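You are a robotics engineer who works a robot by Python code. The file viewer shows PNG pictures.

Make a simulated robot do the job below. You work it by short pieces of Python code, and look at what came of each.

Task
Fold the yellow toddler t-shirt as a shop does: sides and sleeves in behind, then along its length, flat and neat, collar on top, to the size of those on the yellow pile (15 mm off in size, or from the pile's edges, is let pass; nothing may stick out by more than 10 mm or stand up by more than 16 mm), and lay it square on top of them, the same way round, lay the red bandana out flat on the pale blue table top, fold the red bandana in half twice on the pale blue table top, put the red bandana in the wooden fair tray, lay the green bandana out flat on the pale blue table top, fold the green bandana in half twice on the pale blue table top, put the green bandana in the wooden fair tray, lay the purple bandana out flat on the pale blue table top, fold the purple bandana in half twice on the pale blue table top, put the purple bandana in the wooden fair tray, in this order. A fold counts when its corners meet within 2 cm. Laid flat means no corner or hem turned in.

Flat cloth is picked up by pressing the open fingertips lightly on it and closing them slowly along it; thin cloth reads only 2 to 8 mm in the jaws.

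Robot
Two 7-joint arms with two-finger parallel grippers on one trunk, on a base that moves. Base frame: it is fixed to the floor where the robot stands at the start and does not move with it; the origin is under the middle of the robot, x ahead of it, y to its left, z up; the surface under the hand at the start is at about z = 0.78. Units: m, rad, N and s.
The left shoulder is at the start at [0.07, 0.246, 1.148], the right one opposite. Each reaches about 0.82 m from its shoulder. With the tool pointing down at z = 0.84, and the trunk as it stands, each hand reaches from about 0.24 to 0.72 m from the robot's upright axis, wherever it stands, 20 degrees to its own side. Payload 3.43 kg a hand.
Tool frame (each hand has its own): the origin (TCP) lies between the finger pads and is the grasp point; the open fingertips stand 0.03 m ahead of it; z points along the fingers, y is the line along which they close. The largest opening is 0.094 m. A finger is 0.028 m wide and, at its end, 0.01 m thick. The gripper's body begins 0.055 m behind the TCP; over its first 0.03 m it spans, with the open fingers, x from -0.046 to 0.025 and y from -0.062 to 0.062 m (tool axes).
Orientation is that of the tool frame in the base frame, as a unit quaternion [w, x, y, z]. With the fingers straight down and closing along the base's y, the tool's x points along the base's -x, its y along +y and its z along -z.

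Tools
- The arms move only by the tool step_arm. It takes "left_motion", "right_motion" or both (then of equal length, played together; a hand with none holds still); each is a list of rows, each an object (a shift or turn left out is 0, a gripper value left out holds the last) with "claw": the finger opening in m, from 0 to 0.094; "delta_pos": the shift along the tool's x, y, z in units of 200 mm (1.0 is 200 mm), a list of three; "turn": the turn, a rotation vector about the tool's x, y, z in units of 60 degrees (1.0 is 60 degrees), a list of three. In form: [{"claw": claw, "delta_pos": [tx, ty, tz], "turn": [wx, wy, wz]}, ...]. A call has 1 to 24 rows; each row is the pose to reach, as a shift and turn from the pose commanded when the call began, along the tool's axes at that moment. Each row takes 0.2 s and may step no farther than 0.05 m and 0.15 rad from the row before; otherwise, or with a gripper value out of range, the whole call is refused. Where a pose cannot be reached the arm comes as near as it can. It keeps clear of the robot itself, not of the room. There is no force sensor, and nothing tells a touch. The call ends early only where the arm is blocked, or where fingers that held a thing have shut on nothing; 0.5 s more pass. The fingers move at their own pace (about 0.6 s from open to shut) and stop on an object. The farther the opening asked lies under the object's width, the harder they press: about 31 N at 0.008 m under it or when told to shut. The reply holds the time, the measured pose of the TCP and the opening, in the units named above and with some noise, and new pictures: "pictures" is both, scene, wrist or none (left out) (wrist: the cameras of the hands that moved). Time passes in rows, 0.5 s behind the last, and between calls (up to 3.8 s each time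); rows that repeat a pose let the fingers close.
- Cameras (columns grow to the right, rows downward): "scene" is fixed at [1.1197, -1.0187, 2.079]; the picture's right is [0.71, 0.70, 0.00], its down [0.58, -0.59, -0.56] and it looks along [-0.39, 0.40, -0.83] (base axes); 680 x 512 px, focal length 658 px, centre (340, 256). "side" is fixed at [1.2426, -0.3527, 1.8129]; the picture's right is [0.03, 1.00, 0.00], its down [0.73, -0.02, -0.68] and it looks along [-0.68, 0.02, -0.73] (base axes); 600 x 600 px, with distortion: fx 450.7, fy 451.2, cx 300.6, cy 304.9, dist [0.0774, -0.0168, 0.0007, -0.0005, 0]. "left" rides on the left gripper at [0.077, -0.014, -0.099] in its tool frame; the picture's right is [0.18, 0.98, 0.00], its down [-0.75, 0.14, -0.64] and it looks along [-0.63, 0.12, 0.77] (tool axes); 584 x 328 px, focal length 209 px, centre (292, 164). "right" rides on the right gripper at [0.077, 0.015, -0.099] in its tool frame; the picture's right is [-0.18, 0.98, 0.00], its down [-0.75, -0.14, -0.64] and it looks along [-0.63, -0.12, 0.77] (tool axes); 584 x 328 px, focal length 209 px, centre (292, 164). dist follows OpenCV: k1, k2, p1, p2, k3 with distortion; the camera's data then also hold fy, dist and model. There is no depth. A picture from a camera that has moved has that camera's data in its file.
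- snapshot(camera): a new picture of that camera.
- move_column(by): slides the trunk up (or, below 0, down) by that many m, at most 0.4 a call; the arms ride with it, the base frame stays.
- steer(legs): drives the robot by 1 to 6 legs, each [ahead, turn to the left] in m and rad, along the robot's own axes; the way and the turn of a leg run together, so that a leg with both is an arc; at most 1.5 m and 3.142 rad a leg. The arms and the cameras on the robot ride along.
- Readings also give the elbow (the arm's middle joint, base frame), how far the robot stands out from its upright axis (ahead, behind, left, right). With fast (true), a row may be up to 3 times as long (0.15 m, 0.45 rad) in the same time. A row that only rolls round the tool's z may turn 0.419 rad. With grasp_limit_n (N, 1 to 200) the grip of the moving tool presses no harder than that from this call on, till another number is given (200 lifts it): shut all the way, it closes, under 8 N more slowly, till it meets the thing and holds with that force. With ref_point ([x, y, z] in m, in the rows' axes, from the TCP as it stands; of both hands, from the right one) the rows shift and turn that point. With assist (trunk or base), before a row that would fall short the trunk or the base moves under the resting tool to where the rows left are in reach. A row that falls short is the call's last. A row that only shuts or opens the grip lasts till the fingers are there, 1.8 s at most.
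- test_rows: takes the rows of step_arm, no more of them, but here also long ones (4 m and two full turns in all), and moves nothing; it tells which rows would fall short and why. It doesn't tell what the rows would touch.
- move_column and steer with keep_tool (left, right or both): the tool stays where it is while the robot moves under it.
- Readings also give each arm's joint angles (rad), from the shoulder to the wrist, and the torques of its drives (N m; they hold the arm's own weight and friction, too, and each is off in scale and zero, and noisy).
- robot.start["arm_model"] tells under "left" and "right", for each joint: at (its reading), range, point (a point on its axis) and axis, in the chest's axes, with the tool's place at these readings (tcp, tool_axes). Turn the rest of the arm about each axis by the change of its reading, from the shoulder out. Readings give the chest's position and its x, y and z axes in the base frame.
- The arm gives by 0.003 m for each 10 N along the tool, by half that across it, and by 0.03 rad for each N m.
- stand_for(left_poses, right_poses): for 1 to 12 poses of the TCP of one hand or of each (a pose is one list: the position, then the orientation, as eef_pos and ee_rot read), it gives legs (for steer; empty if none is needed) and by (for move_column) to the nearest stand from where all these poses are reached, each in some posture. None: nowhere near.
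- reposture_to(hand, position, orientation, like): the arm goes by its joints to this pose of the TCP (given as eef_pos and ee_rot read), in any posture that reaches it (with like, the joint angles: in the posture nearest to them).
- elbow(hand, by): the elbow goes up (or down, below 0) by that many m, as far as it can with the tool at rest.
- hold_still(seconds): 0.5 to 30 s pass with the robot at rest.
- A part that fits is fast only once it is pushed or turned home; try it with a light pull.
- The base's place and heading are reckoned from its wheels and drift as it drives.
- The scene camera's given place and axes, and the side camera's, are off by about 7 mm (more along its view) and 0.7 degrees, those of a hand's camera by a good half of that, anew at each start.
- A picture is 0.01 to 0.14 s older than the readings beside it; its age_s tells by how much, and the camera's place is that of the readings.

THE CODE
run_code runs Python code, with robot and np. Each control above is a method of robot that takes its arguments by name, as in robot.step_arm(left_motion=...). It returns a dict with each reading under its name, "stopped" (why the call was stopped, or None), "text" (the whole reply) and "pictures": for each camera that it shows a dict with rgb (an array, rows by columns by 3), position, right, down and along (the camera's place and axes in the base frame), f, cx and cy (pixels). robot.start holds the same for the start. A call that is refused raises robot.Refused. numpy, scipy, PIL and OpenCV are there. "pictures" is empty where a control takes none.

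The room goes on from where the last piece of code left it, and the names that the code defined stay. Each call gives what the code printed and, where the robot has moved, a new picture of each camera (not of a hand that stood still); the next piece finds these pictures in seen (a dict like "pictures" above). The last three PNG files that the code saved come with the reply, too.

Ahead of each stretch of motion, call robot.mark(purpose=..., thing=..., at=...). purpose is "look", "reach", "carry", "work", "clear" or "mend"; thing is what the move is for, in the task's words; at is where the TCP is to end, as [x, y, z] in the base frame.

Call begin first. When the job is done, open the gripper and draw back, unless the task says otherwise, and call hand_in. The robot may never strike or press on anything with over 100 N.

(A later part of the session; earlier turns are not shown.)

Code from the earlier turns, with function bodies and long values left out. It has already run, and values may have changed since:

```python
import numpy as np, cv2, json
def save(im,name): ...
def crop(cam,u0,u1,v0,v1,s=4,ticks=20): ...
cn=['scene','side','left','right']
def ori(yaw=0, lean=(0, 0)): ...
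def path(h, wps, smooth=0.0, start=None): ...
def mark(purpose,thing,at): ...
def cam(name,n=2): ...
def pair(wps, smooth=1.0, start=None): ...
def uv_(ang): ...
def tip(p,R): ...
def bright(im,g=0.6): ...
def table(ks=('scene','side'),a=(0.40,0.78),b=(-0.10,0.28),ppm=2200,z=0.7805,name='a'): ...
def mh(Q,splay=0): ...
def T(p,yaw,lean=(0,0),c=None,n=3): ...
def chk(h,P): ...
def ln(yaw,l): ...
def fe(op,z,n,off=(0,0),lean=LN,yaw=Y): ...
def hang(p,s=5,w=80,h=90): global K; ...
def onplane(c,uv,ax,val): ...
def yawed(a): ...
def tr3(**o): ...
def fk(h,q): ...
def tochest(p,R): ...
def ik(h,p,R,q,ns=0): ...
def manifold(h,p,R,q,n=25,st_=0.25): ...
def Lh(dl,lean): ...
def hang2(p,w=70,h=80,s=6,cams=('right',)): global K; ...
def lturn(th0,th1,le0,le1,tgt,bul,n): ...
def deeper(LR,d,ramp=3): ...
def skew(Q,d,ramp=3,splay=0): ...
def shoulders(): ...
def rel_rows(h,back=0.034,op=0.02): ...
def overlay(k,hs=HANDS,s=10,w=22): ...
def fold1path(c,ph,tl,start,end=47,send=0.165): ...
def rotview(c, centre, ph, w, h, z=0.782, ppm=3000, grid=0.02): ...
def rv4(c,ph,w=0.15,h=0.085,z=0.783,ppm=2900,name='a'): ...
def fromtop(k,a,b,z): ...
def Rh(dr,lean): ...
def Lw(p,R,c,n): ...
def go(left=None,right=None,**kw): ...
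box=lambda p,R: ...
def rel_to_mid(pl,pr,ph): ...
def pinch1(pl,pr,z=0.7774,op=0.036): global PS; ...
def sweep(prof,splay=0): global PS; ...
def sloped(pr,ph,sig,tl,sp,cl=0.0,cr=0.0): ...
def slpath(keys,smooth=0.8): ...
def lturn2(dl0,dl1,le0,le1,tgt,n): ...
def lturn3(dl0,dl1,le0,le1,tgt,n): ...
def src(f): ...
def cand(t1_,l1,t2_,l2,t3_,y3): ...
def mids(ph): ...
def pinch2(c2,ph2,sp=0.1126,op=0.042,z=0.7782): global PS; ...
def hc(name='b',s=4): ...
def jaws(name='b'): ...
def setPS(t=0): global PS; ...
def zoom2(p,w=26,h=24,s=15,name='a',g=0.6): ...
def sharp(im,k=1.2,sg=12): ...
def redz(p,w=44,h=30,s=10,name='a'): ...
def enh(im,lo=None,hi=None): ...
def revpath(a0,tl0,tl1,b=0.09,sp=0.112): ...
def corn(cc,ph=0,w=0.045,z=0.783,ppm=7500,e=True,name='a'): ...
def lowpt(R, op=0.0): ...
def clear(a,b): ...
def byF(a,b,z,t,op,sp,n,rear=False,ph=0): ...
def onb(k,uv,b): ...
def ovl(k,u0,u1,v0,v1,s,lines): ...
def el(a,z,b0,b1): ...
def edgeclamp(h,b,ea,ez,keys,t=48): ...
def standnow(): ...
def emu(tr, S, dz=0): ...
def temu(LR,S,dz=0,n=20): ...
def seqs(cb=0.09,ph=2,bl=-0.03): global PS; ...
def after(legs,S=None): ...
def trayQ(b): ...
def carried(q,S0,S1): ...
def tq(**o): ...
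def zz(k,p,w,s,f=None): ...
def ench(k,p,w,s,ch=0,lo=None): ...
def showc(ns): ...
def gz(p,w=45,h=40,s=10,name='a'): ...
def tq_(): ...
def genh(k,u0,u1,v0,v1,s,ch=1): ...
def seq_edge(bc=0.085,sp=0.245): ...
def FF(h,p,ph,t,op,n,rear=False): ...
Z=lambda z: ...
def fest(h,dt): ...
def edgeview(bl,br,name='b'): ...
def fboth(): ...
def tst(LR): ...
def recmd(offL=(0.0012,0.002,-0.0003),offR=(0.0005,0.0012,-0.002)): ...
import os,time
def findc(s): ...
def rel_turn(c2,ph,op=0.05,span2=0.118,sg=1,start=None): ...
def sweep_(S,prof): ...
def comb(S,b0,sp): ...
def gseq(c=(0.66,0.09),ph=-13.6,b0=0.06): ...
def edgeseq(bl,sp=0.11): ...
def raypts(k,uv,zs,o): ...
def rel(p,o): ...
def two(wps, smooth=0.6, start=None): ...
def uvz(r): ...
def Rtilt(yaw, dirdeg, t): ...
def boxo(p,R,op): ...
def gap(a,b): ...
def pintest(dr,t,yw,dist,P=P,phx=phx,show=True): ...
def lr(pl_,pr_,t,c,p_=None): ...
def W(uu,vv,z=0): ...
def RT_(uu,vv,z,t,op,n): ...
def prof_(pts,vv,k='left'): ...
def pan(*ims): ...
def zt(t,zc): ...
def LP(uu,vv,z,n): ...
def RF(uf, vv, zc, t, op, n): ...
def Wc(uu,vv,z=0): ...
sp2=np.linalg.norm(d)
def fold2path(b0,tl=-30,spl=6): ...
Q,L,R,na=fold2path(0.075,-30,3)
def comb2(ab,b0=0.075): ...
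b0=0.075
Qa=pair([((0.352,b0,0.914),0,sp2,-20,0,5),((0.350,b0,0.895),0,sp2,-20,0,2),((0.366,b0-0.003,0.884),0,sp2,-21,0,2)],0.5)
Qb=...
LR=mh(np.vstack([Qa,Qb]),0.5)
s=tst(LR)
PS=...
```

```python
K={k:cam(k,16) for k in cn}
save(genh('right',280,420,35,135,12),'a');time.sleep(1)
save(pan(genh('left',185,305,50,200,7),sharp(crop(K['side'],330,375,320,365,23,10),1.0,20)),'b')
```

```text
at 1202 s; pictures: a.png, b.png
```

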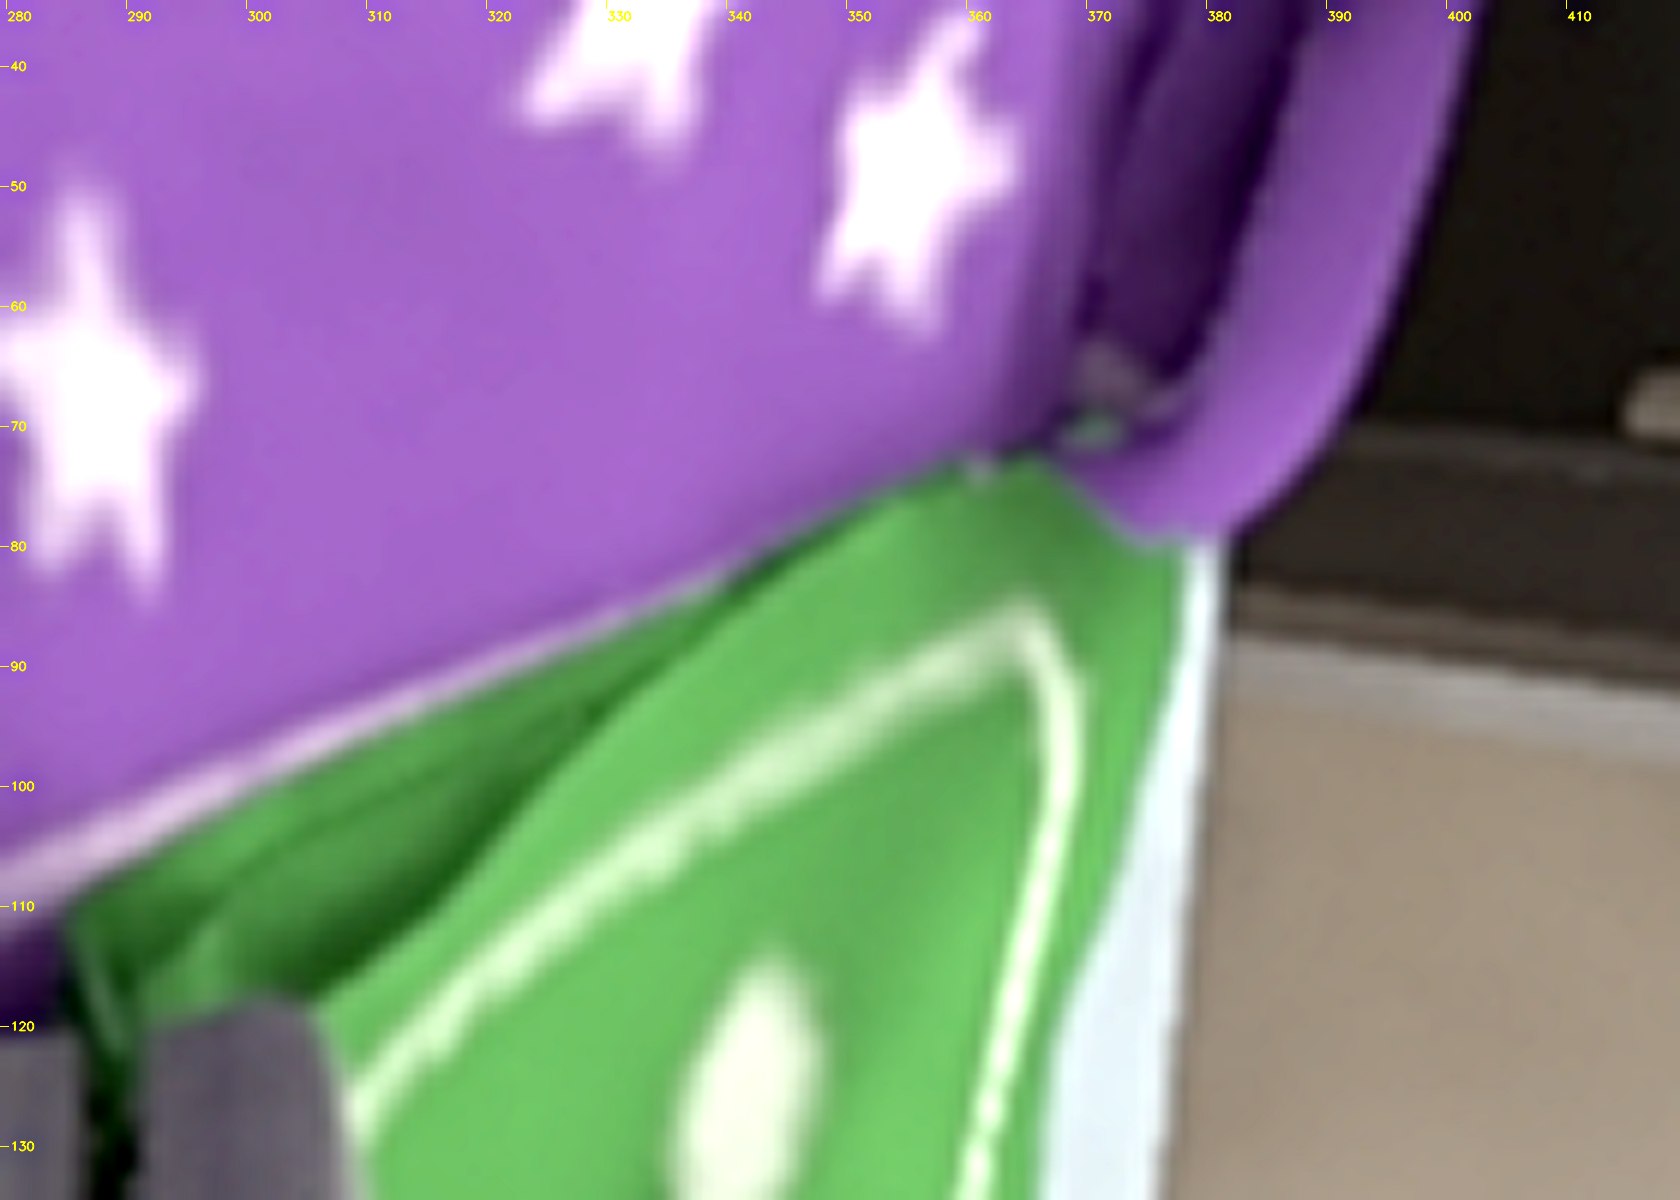

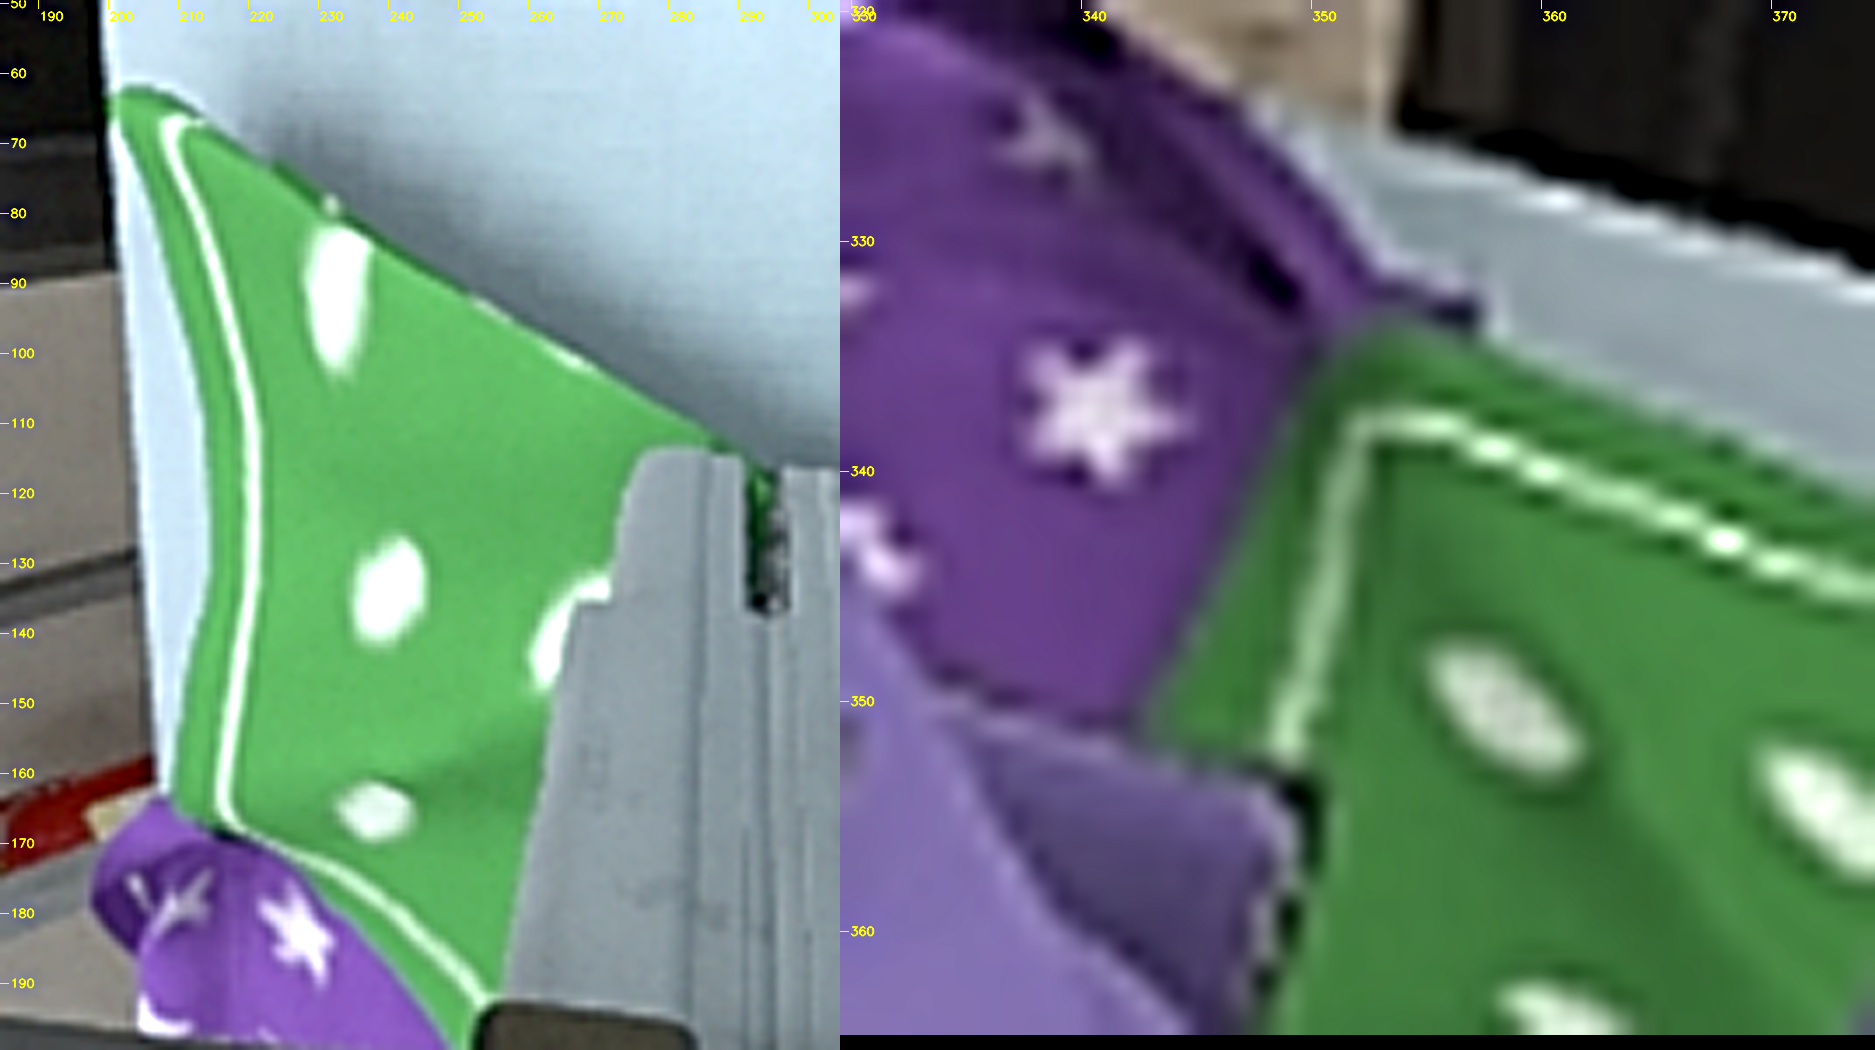

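```python
K={k:cam(k,n) for k,n in cn.items()} if isinstance(cn,dict) else None
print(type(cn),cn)
for f in (pair,mh,rel_rows,rel_turn,go,path,T,table,rv4,gz,genh):
    print(src(f))
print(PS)
```

```text
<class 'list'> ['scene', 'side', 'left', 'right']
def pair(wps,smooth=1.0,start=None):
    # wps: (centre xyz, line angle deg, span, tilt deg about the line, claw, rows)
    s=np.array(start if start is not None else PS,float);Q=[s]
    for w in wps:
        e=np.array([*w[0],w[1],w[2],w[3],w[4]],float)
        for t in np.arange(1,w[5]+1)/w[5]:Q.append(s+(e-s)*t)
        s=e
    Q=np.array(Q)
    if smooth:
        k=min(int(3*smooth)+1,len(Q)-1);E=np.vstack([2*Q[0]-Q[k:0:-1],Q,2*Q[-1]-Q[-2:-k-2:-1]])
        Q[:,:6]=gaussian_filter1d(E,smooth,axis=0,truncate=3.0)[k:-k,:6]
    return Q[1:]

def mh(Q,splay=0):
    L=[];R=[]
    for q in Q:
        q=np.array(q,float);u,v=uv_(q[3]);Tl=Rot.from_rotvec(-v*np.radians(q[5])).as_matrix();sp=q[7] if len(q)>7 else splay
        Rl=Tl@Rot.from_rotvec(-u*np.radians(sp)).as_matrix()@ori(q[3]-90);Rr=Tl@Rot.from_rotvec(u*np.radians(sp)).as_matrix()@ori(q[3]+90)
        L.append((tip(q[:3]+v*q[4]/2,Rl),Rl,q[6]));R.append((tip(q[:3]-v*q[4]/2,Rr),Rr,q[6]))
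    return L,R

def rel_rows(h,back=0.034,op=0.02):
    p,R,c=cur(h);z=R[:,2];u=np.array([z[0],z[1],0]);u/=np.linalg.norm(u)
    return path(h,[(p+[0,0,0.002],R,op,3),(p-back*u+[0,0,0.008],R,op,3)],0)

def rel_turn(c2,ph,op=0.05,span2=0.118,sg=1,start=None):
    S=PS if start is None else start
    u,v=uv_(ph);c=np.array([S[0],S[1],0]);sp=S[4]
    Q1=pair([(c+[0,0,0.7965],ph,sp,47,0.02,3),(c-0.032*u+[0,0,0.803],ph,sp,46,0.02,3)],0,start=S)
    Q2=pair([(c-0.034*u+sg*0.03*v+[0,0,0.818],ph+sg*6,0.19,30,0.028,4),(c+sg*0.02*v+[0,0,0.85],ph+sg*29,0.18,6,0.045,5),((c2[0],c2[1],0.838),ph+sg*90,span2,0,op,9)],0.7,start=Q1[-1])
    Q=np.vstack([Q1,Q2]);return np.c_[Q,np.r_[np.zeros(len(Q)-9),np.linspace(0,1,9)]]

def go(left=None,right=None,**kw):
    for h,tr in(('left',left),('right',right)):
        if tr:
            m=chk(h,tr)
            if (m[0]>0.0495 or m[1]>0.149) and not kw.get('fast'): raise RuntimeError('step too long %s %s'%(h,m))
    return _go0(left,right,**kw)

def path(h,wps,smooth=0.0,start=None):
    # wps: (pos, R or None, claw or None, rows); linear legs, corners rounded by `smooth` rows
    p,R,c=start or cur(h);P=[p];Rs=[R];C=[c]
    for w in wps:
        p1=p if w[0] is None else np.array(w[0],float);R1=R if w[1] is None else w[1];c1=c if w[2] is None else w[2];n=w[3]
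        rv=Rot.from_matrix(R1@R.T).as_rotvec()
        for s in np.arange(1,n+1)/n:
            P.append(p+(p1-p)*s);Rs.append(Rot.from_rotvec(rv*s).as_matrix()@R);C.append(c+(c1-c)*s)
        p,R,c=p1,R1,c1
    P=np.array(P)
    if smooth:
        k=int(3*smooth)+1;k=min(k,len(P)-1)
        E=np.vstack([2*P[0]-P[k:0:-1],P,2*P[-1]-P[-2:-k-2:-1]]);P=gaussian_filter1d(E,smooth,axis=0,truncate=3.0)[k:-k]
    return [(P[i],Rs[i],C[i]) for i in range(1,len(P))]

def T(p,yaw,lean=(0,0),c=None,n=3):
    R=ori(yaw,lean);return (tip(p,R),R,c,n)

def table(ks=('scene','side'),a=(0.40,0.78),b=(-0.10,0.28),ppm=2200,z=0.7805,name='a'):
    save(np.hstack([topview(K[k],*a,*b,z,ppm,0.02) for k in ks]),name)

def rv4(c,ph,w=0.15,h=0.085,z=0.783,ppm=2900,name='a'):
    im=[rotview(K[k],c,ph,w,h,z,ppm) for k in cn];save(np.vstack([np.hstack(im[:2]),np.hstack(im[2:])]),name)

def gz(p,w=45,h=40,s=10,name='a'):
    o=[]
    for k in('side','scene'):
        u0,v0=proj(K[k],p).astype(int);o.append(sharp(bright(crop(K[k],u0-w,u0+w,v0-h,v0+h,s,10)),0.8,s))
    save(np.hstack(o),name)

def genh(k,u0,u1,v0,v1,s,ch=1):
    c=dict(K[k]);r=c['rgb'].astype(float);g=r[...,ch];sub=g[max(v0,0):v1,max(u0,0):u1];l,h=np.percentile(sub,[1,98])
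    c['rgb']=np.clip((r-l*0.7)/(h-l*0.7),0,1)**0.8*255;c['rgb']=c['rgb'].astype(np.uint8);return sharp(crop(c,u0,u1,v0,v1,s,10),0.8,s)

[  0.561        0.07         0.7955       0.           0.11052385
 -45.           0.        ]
at 1202 s; pictures: none, as the robot has not moved
```

```python
print(src(cam))
K={k:cam(k) for k in cn} if cam.__code__.co_argcount==1 else {k:cam(k,True) for k in cn}
table(a=(0.36,0.72),b=(-0.32,0.2),ppm=1500,name='a')
save(np.vstack([K['left']['rgb'],K['right']['rgb']]),'b')
gz(np.array([0.5,0.02,0.785]),60,55,7,'c')
```

```text
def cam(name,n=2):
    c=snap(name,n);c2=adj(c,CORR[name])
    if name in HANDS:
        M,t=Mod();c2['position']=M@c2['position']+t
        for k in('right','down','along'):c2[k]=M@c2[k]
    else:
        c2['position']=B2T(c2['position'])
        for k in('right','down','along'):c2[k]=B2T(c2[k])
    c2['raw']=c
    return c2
at 1202 s; pictures: a.png, b.png, c.png
```

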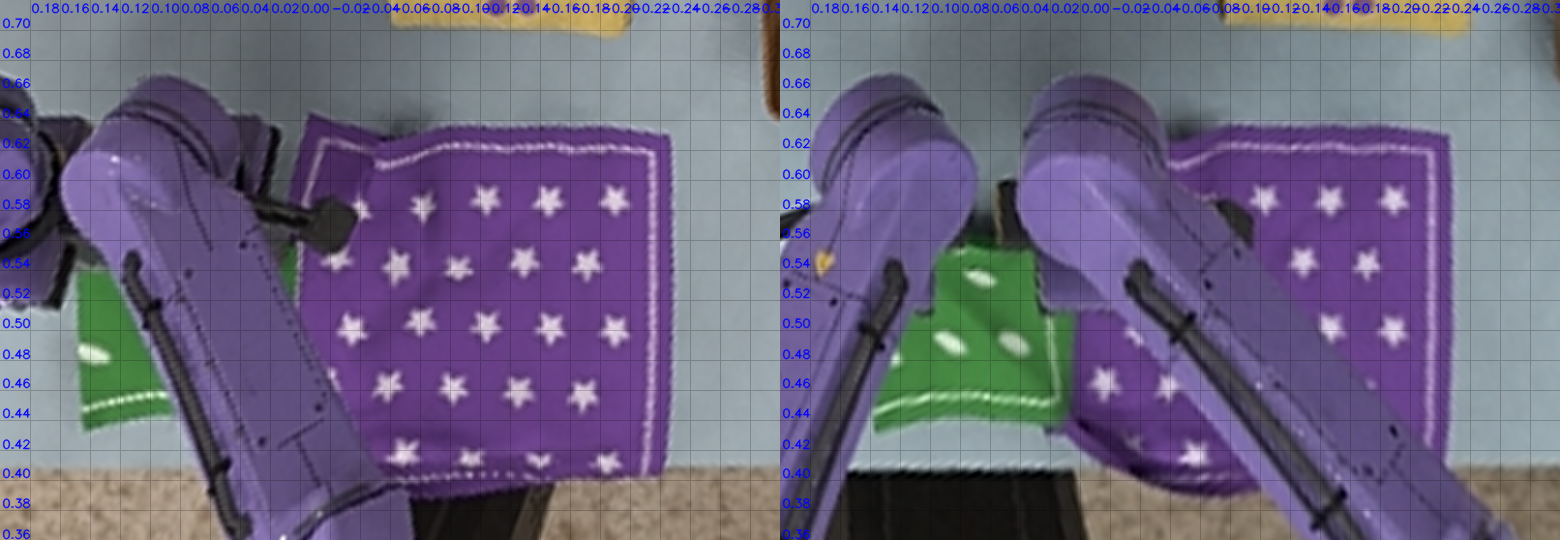

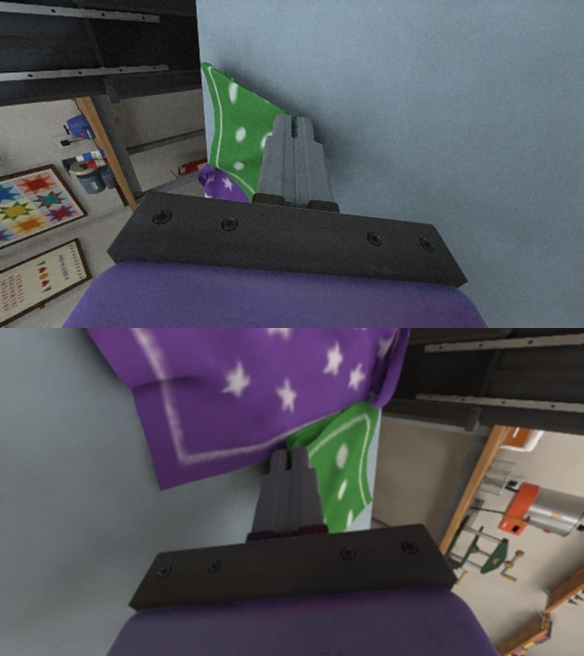

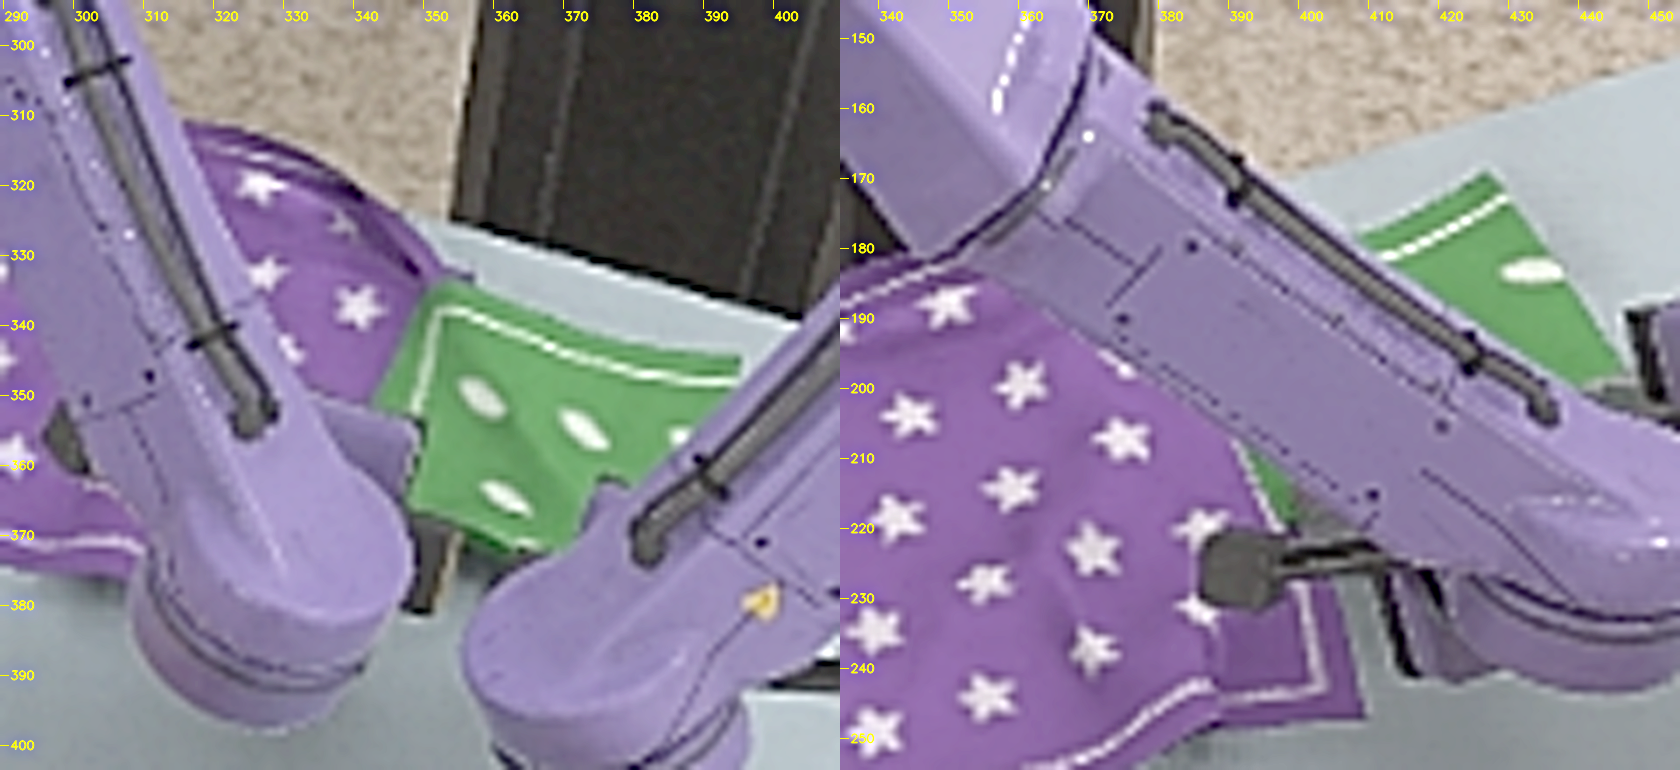

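```python
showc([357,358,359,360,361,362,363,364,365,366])
for f in (edgeclamp,byF,FF,lowpt,tip,ori,uv_,tst,gap,mark):
    print(src(f))
```

```text
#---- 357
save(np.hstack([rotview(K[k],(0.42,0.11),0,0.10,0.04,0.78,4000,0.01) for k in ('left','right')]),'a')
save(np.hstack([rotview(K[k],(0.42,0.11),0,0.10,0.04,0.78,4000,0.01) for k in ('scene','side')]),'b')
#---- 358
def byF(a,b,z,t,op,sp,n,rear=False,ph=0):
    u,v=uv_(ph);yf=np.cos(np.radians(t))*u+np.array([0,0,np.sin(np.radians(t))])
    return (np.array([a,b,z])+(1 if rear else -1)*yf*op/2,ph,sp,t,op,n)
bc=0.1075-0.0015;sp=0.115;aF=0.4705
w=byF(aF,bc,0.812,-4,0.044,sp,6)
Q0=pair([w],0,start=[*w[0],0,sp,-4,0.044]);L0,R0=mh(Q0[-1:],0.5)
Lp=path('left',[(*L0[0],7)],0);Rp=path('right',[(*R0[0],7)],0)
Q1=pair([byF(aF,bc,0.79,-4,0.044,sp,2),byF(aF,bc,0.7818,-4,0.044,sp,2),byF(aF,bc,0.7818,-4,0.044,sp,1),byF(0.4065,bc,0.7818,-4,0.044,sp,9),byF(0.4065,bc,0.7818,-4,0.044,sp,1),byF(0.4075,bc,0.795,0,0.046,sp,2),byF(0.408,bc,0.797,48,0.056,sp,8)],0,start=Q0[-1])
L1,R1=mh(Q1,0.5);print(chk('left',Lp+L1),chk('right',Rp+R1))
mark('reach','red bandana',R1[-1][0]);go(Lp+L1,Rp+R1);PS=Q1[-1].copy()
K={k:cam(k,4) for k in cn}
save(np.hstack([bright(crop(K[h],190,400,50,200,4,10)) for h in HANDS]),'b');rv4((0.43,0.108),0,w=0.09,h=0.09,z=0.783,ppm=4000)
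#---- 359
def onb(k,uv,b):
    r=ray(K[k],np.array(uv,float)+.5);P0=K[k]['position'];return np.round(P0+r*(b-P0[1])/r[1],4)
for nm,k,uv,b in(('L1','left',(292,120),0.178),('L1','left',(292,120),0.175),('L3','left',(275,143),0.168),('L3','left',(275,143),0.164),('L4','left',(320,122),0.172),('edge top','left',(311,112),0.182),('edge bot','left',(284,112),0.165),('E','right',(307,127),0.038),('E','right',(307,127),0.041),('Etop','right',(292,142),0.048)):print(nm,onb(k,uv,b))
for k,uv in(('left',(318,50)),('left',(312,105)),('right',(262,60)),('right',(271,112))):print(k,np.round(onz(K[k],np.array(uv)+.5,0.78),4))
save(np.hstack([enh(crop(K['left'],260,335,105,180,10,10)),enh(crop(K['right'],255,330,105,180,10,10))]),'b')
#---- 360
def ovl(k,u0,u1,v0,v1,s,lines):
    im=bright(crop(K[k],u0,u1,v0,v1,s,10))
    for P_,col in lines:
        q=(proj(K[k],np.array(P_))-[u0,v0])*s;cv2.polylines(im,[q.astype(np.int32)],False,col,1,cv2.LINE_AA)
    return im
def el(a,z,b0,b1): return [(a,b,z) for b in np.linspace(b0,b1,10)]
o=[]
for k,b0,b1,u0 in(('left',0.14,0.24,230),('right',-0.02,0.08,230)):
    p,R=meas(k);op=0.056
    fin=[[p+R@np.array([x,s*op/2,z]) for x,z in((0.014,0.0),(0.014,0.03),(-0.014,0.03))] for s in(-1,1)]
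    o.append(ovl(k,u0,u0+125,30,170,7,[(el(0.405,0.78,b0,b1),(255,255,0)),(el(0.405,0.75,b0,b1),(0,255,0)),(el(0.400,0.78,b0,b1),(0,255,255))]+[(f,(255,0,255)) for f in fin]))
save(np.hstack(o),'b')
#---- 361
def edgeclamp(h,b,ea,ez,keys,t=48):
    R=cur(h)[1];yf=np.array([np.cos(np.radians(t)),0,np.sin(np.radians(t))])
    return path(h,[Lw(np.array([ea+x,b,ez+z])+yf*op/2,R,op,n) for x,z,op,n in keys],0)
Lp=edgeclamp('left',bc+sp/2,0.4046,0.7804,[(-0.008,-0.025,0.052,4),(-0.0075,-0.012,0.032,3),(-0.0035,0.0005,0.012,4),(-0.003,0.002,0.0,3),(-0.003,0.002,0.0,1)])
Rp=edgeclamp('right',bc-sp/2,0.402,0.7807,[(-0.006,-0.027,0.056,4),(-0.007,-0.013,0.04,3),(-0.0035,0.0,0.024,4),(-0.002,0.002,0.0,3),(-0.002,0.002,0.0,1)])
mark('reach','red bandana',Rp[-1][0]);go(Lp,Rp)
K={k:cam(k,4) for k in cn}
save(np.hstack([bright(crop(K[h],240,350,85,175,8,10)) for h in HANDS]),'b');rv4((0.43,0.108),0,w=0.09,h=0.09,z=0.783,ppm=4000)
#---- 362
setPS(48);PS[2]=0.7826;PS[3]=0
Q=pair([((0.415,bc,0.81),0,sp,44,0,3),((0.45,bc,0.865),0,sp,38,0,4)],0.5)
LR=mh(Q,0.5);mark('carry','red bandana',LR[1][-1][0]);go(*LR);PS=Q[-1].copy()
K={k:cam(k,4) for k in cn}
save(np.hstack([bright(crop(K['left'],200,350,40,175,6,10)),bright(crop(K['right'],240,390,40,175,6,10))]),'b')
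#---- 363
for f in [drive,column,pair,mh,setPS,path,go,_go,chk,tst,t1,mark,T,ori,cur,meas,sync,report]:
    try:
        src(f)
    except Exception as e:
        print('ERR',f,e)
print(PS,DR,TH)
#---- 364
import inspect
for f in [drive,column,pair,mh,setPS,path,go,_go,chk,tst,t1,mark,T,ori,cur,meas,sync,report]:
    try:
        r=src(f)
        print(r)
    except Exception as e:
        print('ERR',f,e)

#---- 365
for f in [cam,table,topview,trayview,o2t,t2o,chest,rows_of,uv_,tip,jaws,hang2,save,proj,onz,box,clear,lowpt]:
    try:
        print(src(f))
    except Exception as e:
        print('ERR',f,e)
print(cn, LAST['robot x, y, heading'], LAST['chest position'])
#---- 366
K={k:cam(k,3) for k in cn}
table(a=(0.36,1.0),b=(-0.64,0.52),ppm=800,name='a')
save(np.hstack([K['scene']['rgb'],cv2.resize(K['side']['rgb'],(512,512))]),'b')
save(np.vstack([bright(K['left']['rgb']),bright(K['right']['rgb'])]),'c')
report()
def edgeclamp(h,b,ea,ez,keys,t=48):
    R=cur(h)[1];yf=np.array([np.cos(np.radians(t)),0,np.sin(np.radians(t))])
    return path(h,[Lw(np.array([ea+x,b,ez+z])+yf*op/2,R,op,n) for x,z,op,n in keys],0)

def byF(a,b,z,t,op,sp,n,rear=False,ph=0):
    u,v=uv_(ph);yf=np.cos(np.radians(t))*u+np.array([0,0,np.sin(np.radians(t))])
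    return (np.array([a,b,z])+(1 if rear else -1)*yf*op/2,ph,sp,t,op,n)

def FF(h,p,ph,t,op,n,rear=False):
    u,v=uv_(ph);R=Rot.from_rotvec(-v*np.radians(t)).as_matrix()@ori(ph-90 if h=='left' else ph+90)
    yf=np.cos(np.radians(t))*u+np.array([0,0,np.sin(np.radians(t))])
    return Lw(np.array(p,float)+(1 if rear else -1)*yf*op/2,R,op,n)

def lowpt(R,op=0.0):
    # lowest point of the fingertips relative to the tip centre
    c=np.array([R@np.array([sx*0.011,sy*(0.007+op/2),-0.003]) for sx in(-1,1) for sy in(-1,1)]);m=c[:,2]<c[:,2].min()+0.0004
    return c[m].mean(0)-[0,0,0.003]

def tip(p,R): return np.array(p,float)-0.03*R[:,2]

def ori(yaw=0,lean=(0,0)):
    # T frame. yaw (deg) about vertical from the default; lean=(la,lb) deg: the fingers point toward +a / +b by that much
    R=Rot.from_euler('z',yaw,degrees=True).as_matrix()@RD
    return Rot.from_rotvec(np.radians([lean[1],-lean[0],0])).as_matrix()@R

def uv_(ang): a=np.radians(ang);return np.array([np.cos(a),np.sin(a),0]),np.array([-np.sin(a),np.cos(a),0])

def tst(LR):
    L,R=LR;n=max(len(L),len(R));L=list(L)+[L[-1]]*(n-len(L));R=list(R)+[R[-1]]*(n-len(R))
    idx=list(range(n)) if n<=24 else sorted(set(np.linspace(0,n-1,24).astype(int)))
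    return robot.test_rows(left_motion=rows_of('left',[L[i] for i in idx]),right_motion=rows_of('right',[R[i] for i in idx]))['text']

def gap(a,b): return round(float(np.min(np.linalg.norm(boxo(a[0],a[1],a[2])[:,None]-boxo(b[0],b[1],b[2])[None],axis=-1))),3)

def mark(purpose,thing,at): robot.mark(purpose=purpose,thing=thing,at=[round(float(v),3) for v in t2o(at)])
at 1202 s; pictures: none, as the robot has not moved
```

```python
sp=PS[4]
Q1=pair([((0.561,0.070,0.7972),0,sp,-45,0.02,3),((0.590,0.070,0.804),0,sp,-44,0.02,3)],0)
Q2=pair([((0.592,0.070,0.826),0,sp+0.002,-32,0.026,3),((0.54,0.070,0.856),0,0.114,-8,0.036,5),((0.445,0.070,0.85),0,0.115,18,0.044,6)],0.7,start=Q1[-1])
Q=np.vstack([Q1,Q2]);LR=mh(Q,0.5)
print(chk('left',LR[0]),chk('right',LR[1]));print(tst(LR))
```

```text
[0.018 0.084] [0.018 0.084]
every row is in reach
at 1202 s; pictures: scene, side
```

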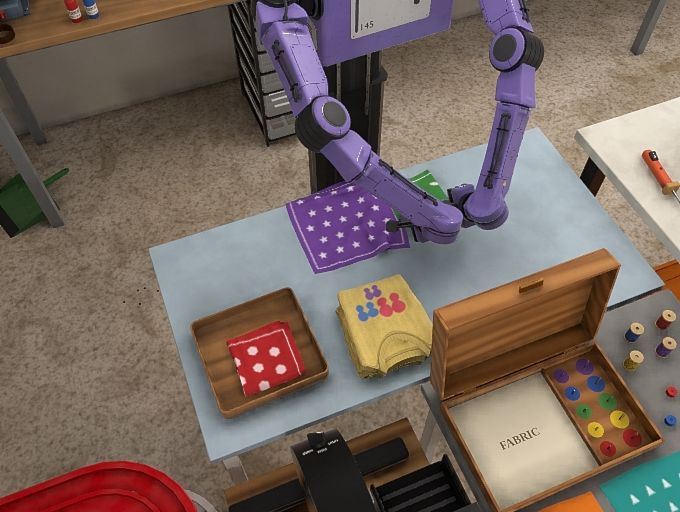

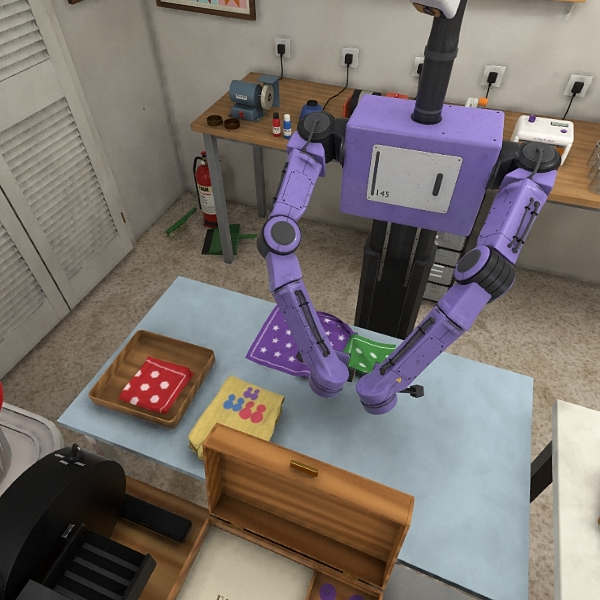

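```python
mark('clear','green bandana',LR[1][-1][0]);go(*LR);PS=Q[-1].copy()
K={k:cam(k,4) for k in cn}
rv4((0.50,0.06),0,w=0.11,h=0.095,z=0.783,ppm=3400)
save(np.hstack([bright(crop(K['left'],150,450,0,200,3,10)),bright(crop(K['right'],140,440,0,200,3,10))]),'b')
gz(np.array([0.49,0.05,0.785]),45,42,10,'c')
```

```text
left at [0.4379 0.1291 0.8769] off mm [ 2.2  1.4 -1.6] rot [-0.001 -0.008  0.005] grip 0.0429 q [ 1.94 -0.18  0.64  2.31 -2.03 -1.04  1.42]
right at [0.4366 0.0114 0.8758] off mm [ 0.9 -0.8 -2.7] rot [ 0.002 -0.008  0.013] grip 0.0423 q [ 1.54  0.28  0.81  2.34 -2.   -1.52  1.24]
at 1212 s; pictures: scene, right, left, side, a.png, b.png, c.png
```

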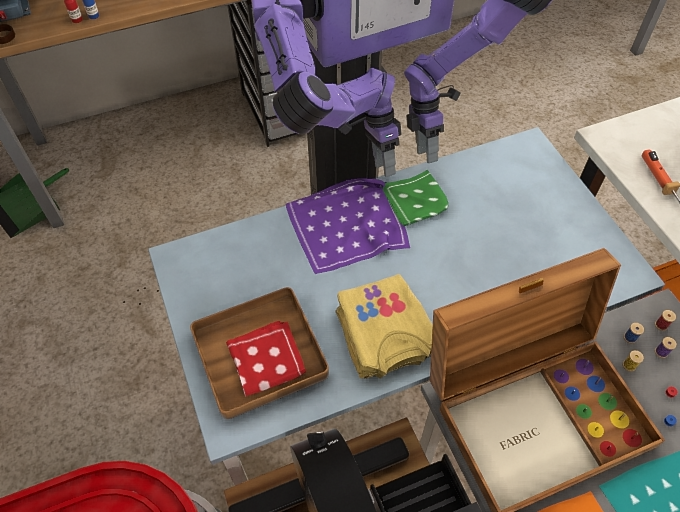

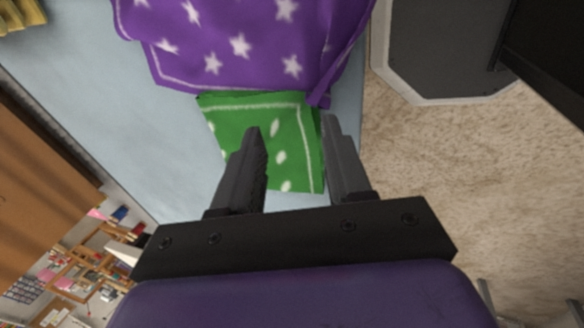

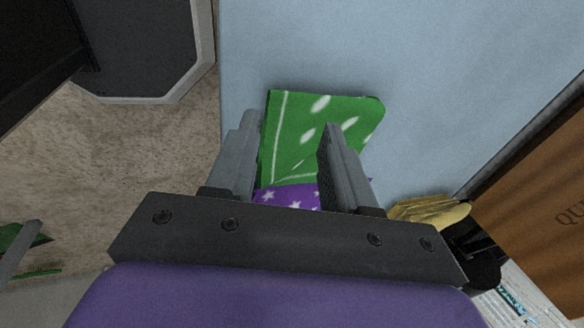

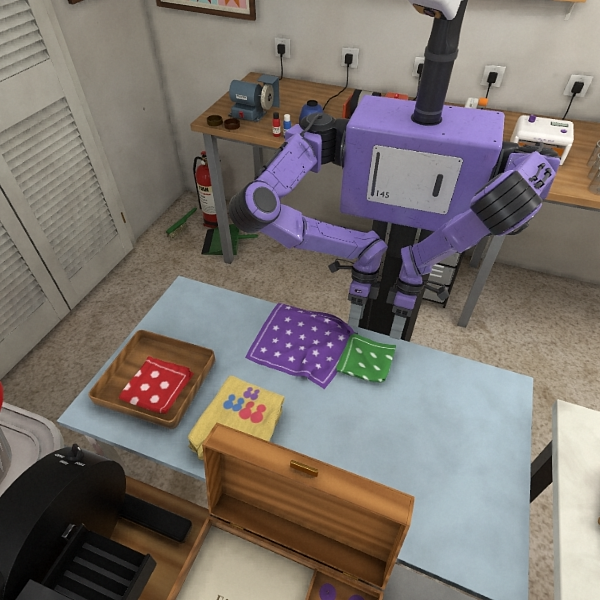

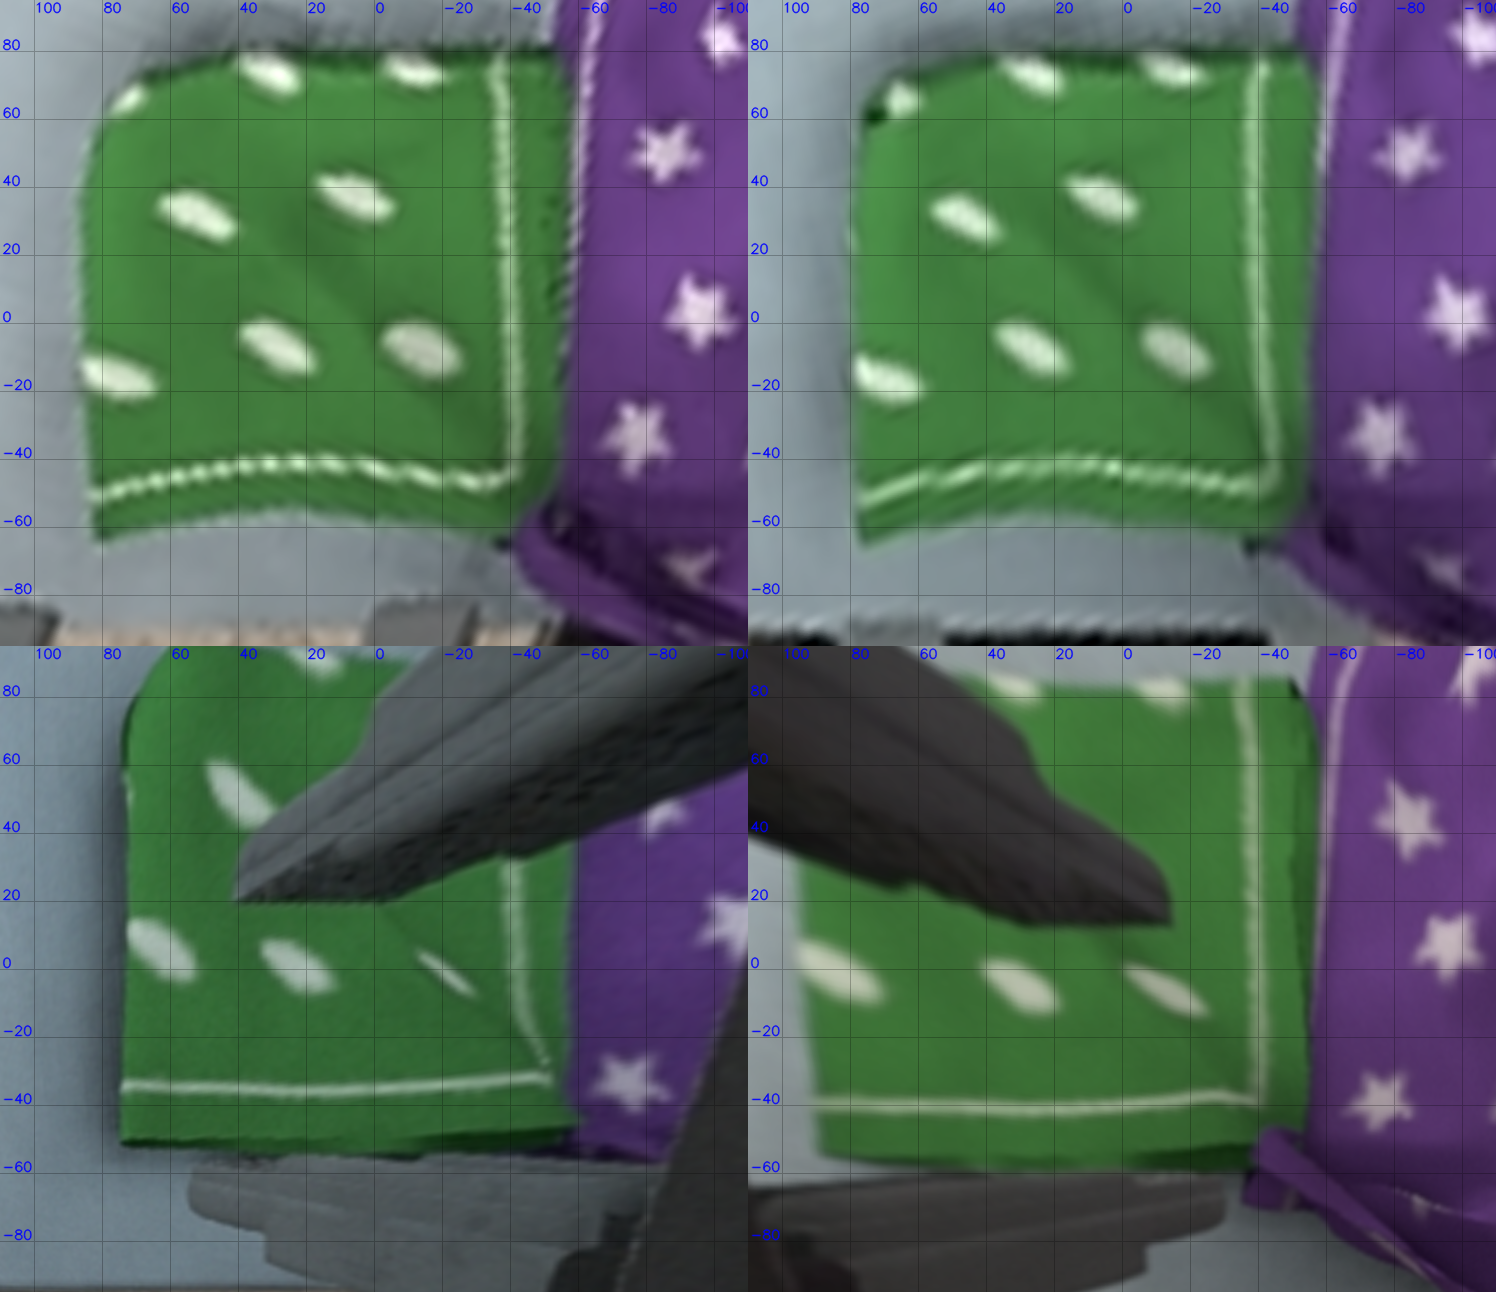

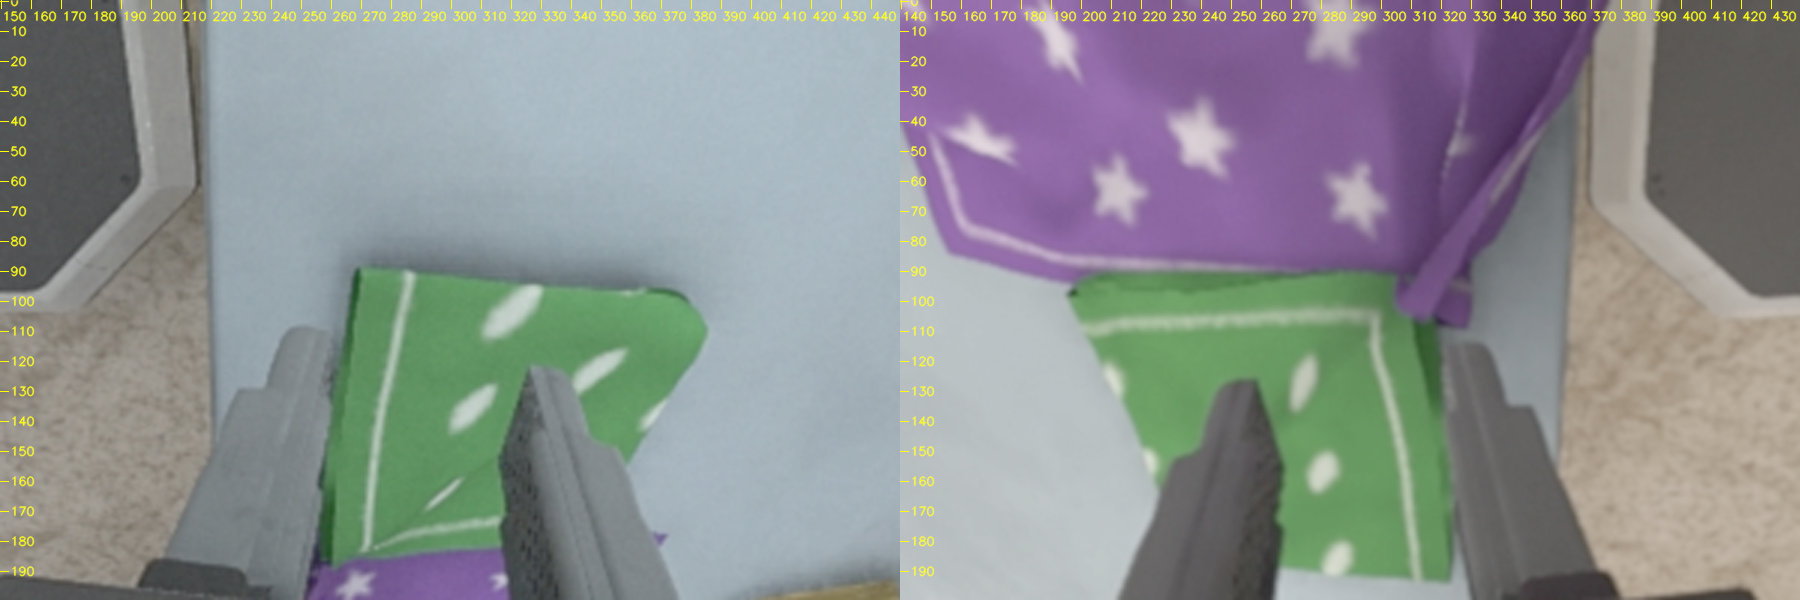

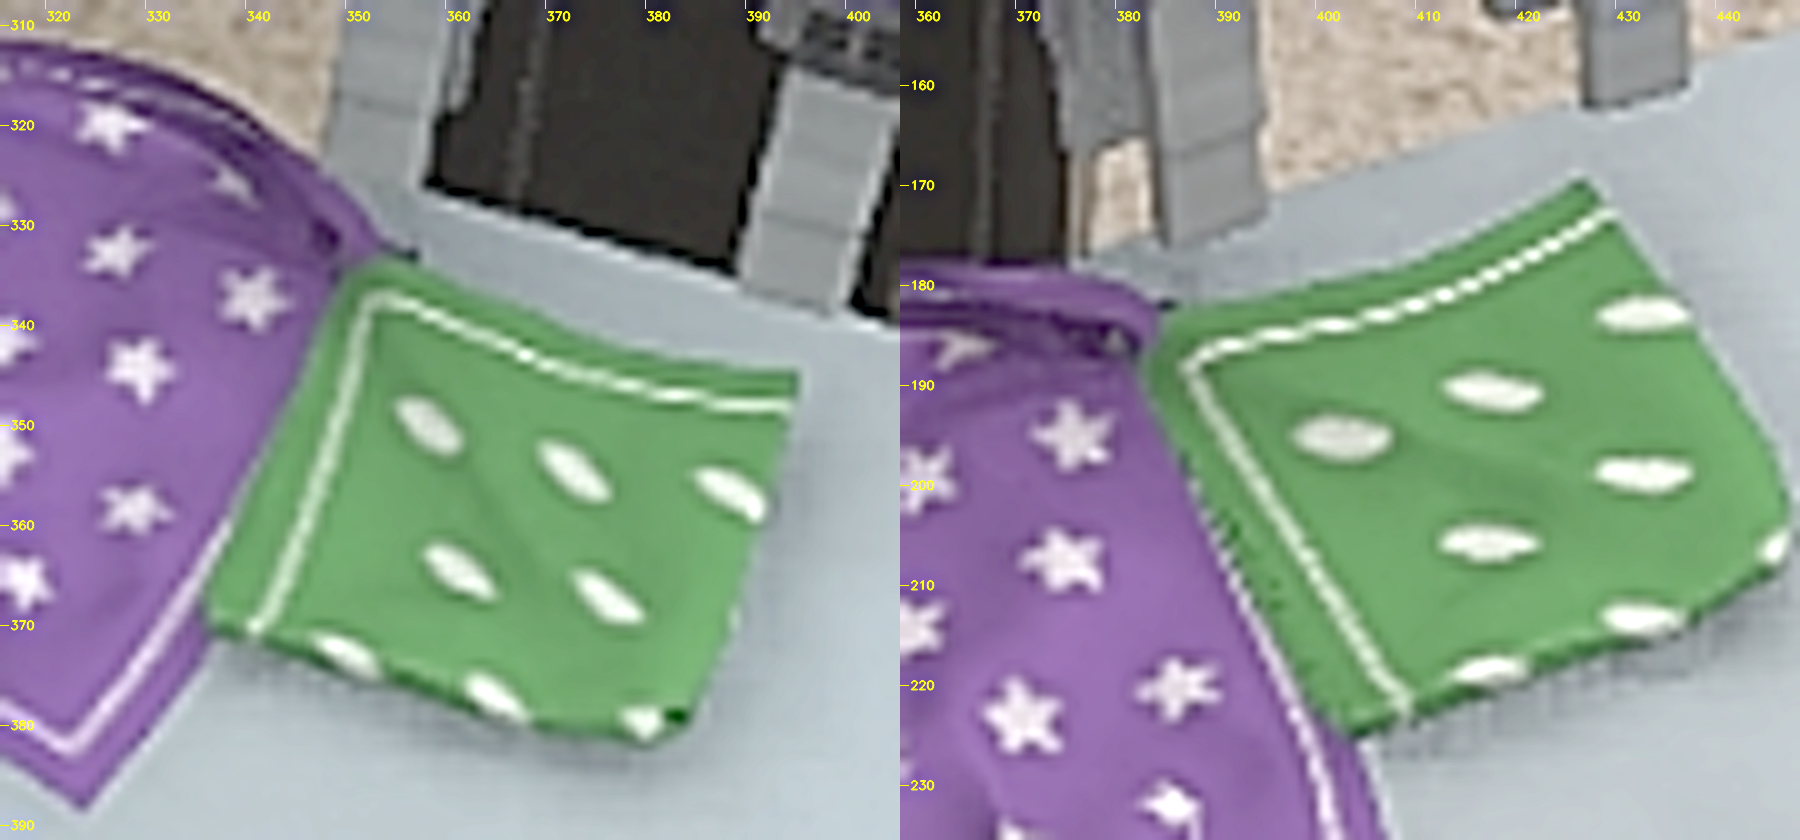

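```python
K={k:cam(k,8) for k in cn}
save(pan(genh('right',280,345,70,135,14),genh('left',240,290,150,200,18)),'a')
save(pan(genh('right',180,330,75,125,10)),'b')
print(src(tq))
```

```text
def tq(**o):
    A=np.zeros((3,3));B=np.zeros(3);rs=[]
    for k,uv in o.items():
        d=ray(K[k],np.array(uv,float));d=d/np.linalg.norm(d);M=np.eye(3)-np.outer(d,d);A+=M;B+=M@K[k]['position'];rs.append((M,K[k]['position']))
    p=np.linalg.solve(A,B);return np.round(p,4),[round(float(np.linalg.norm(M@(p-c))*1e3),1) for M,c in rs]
at 1212 s; pictures: a.png, b.png
```

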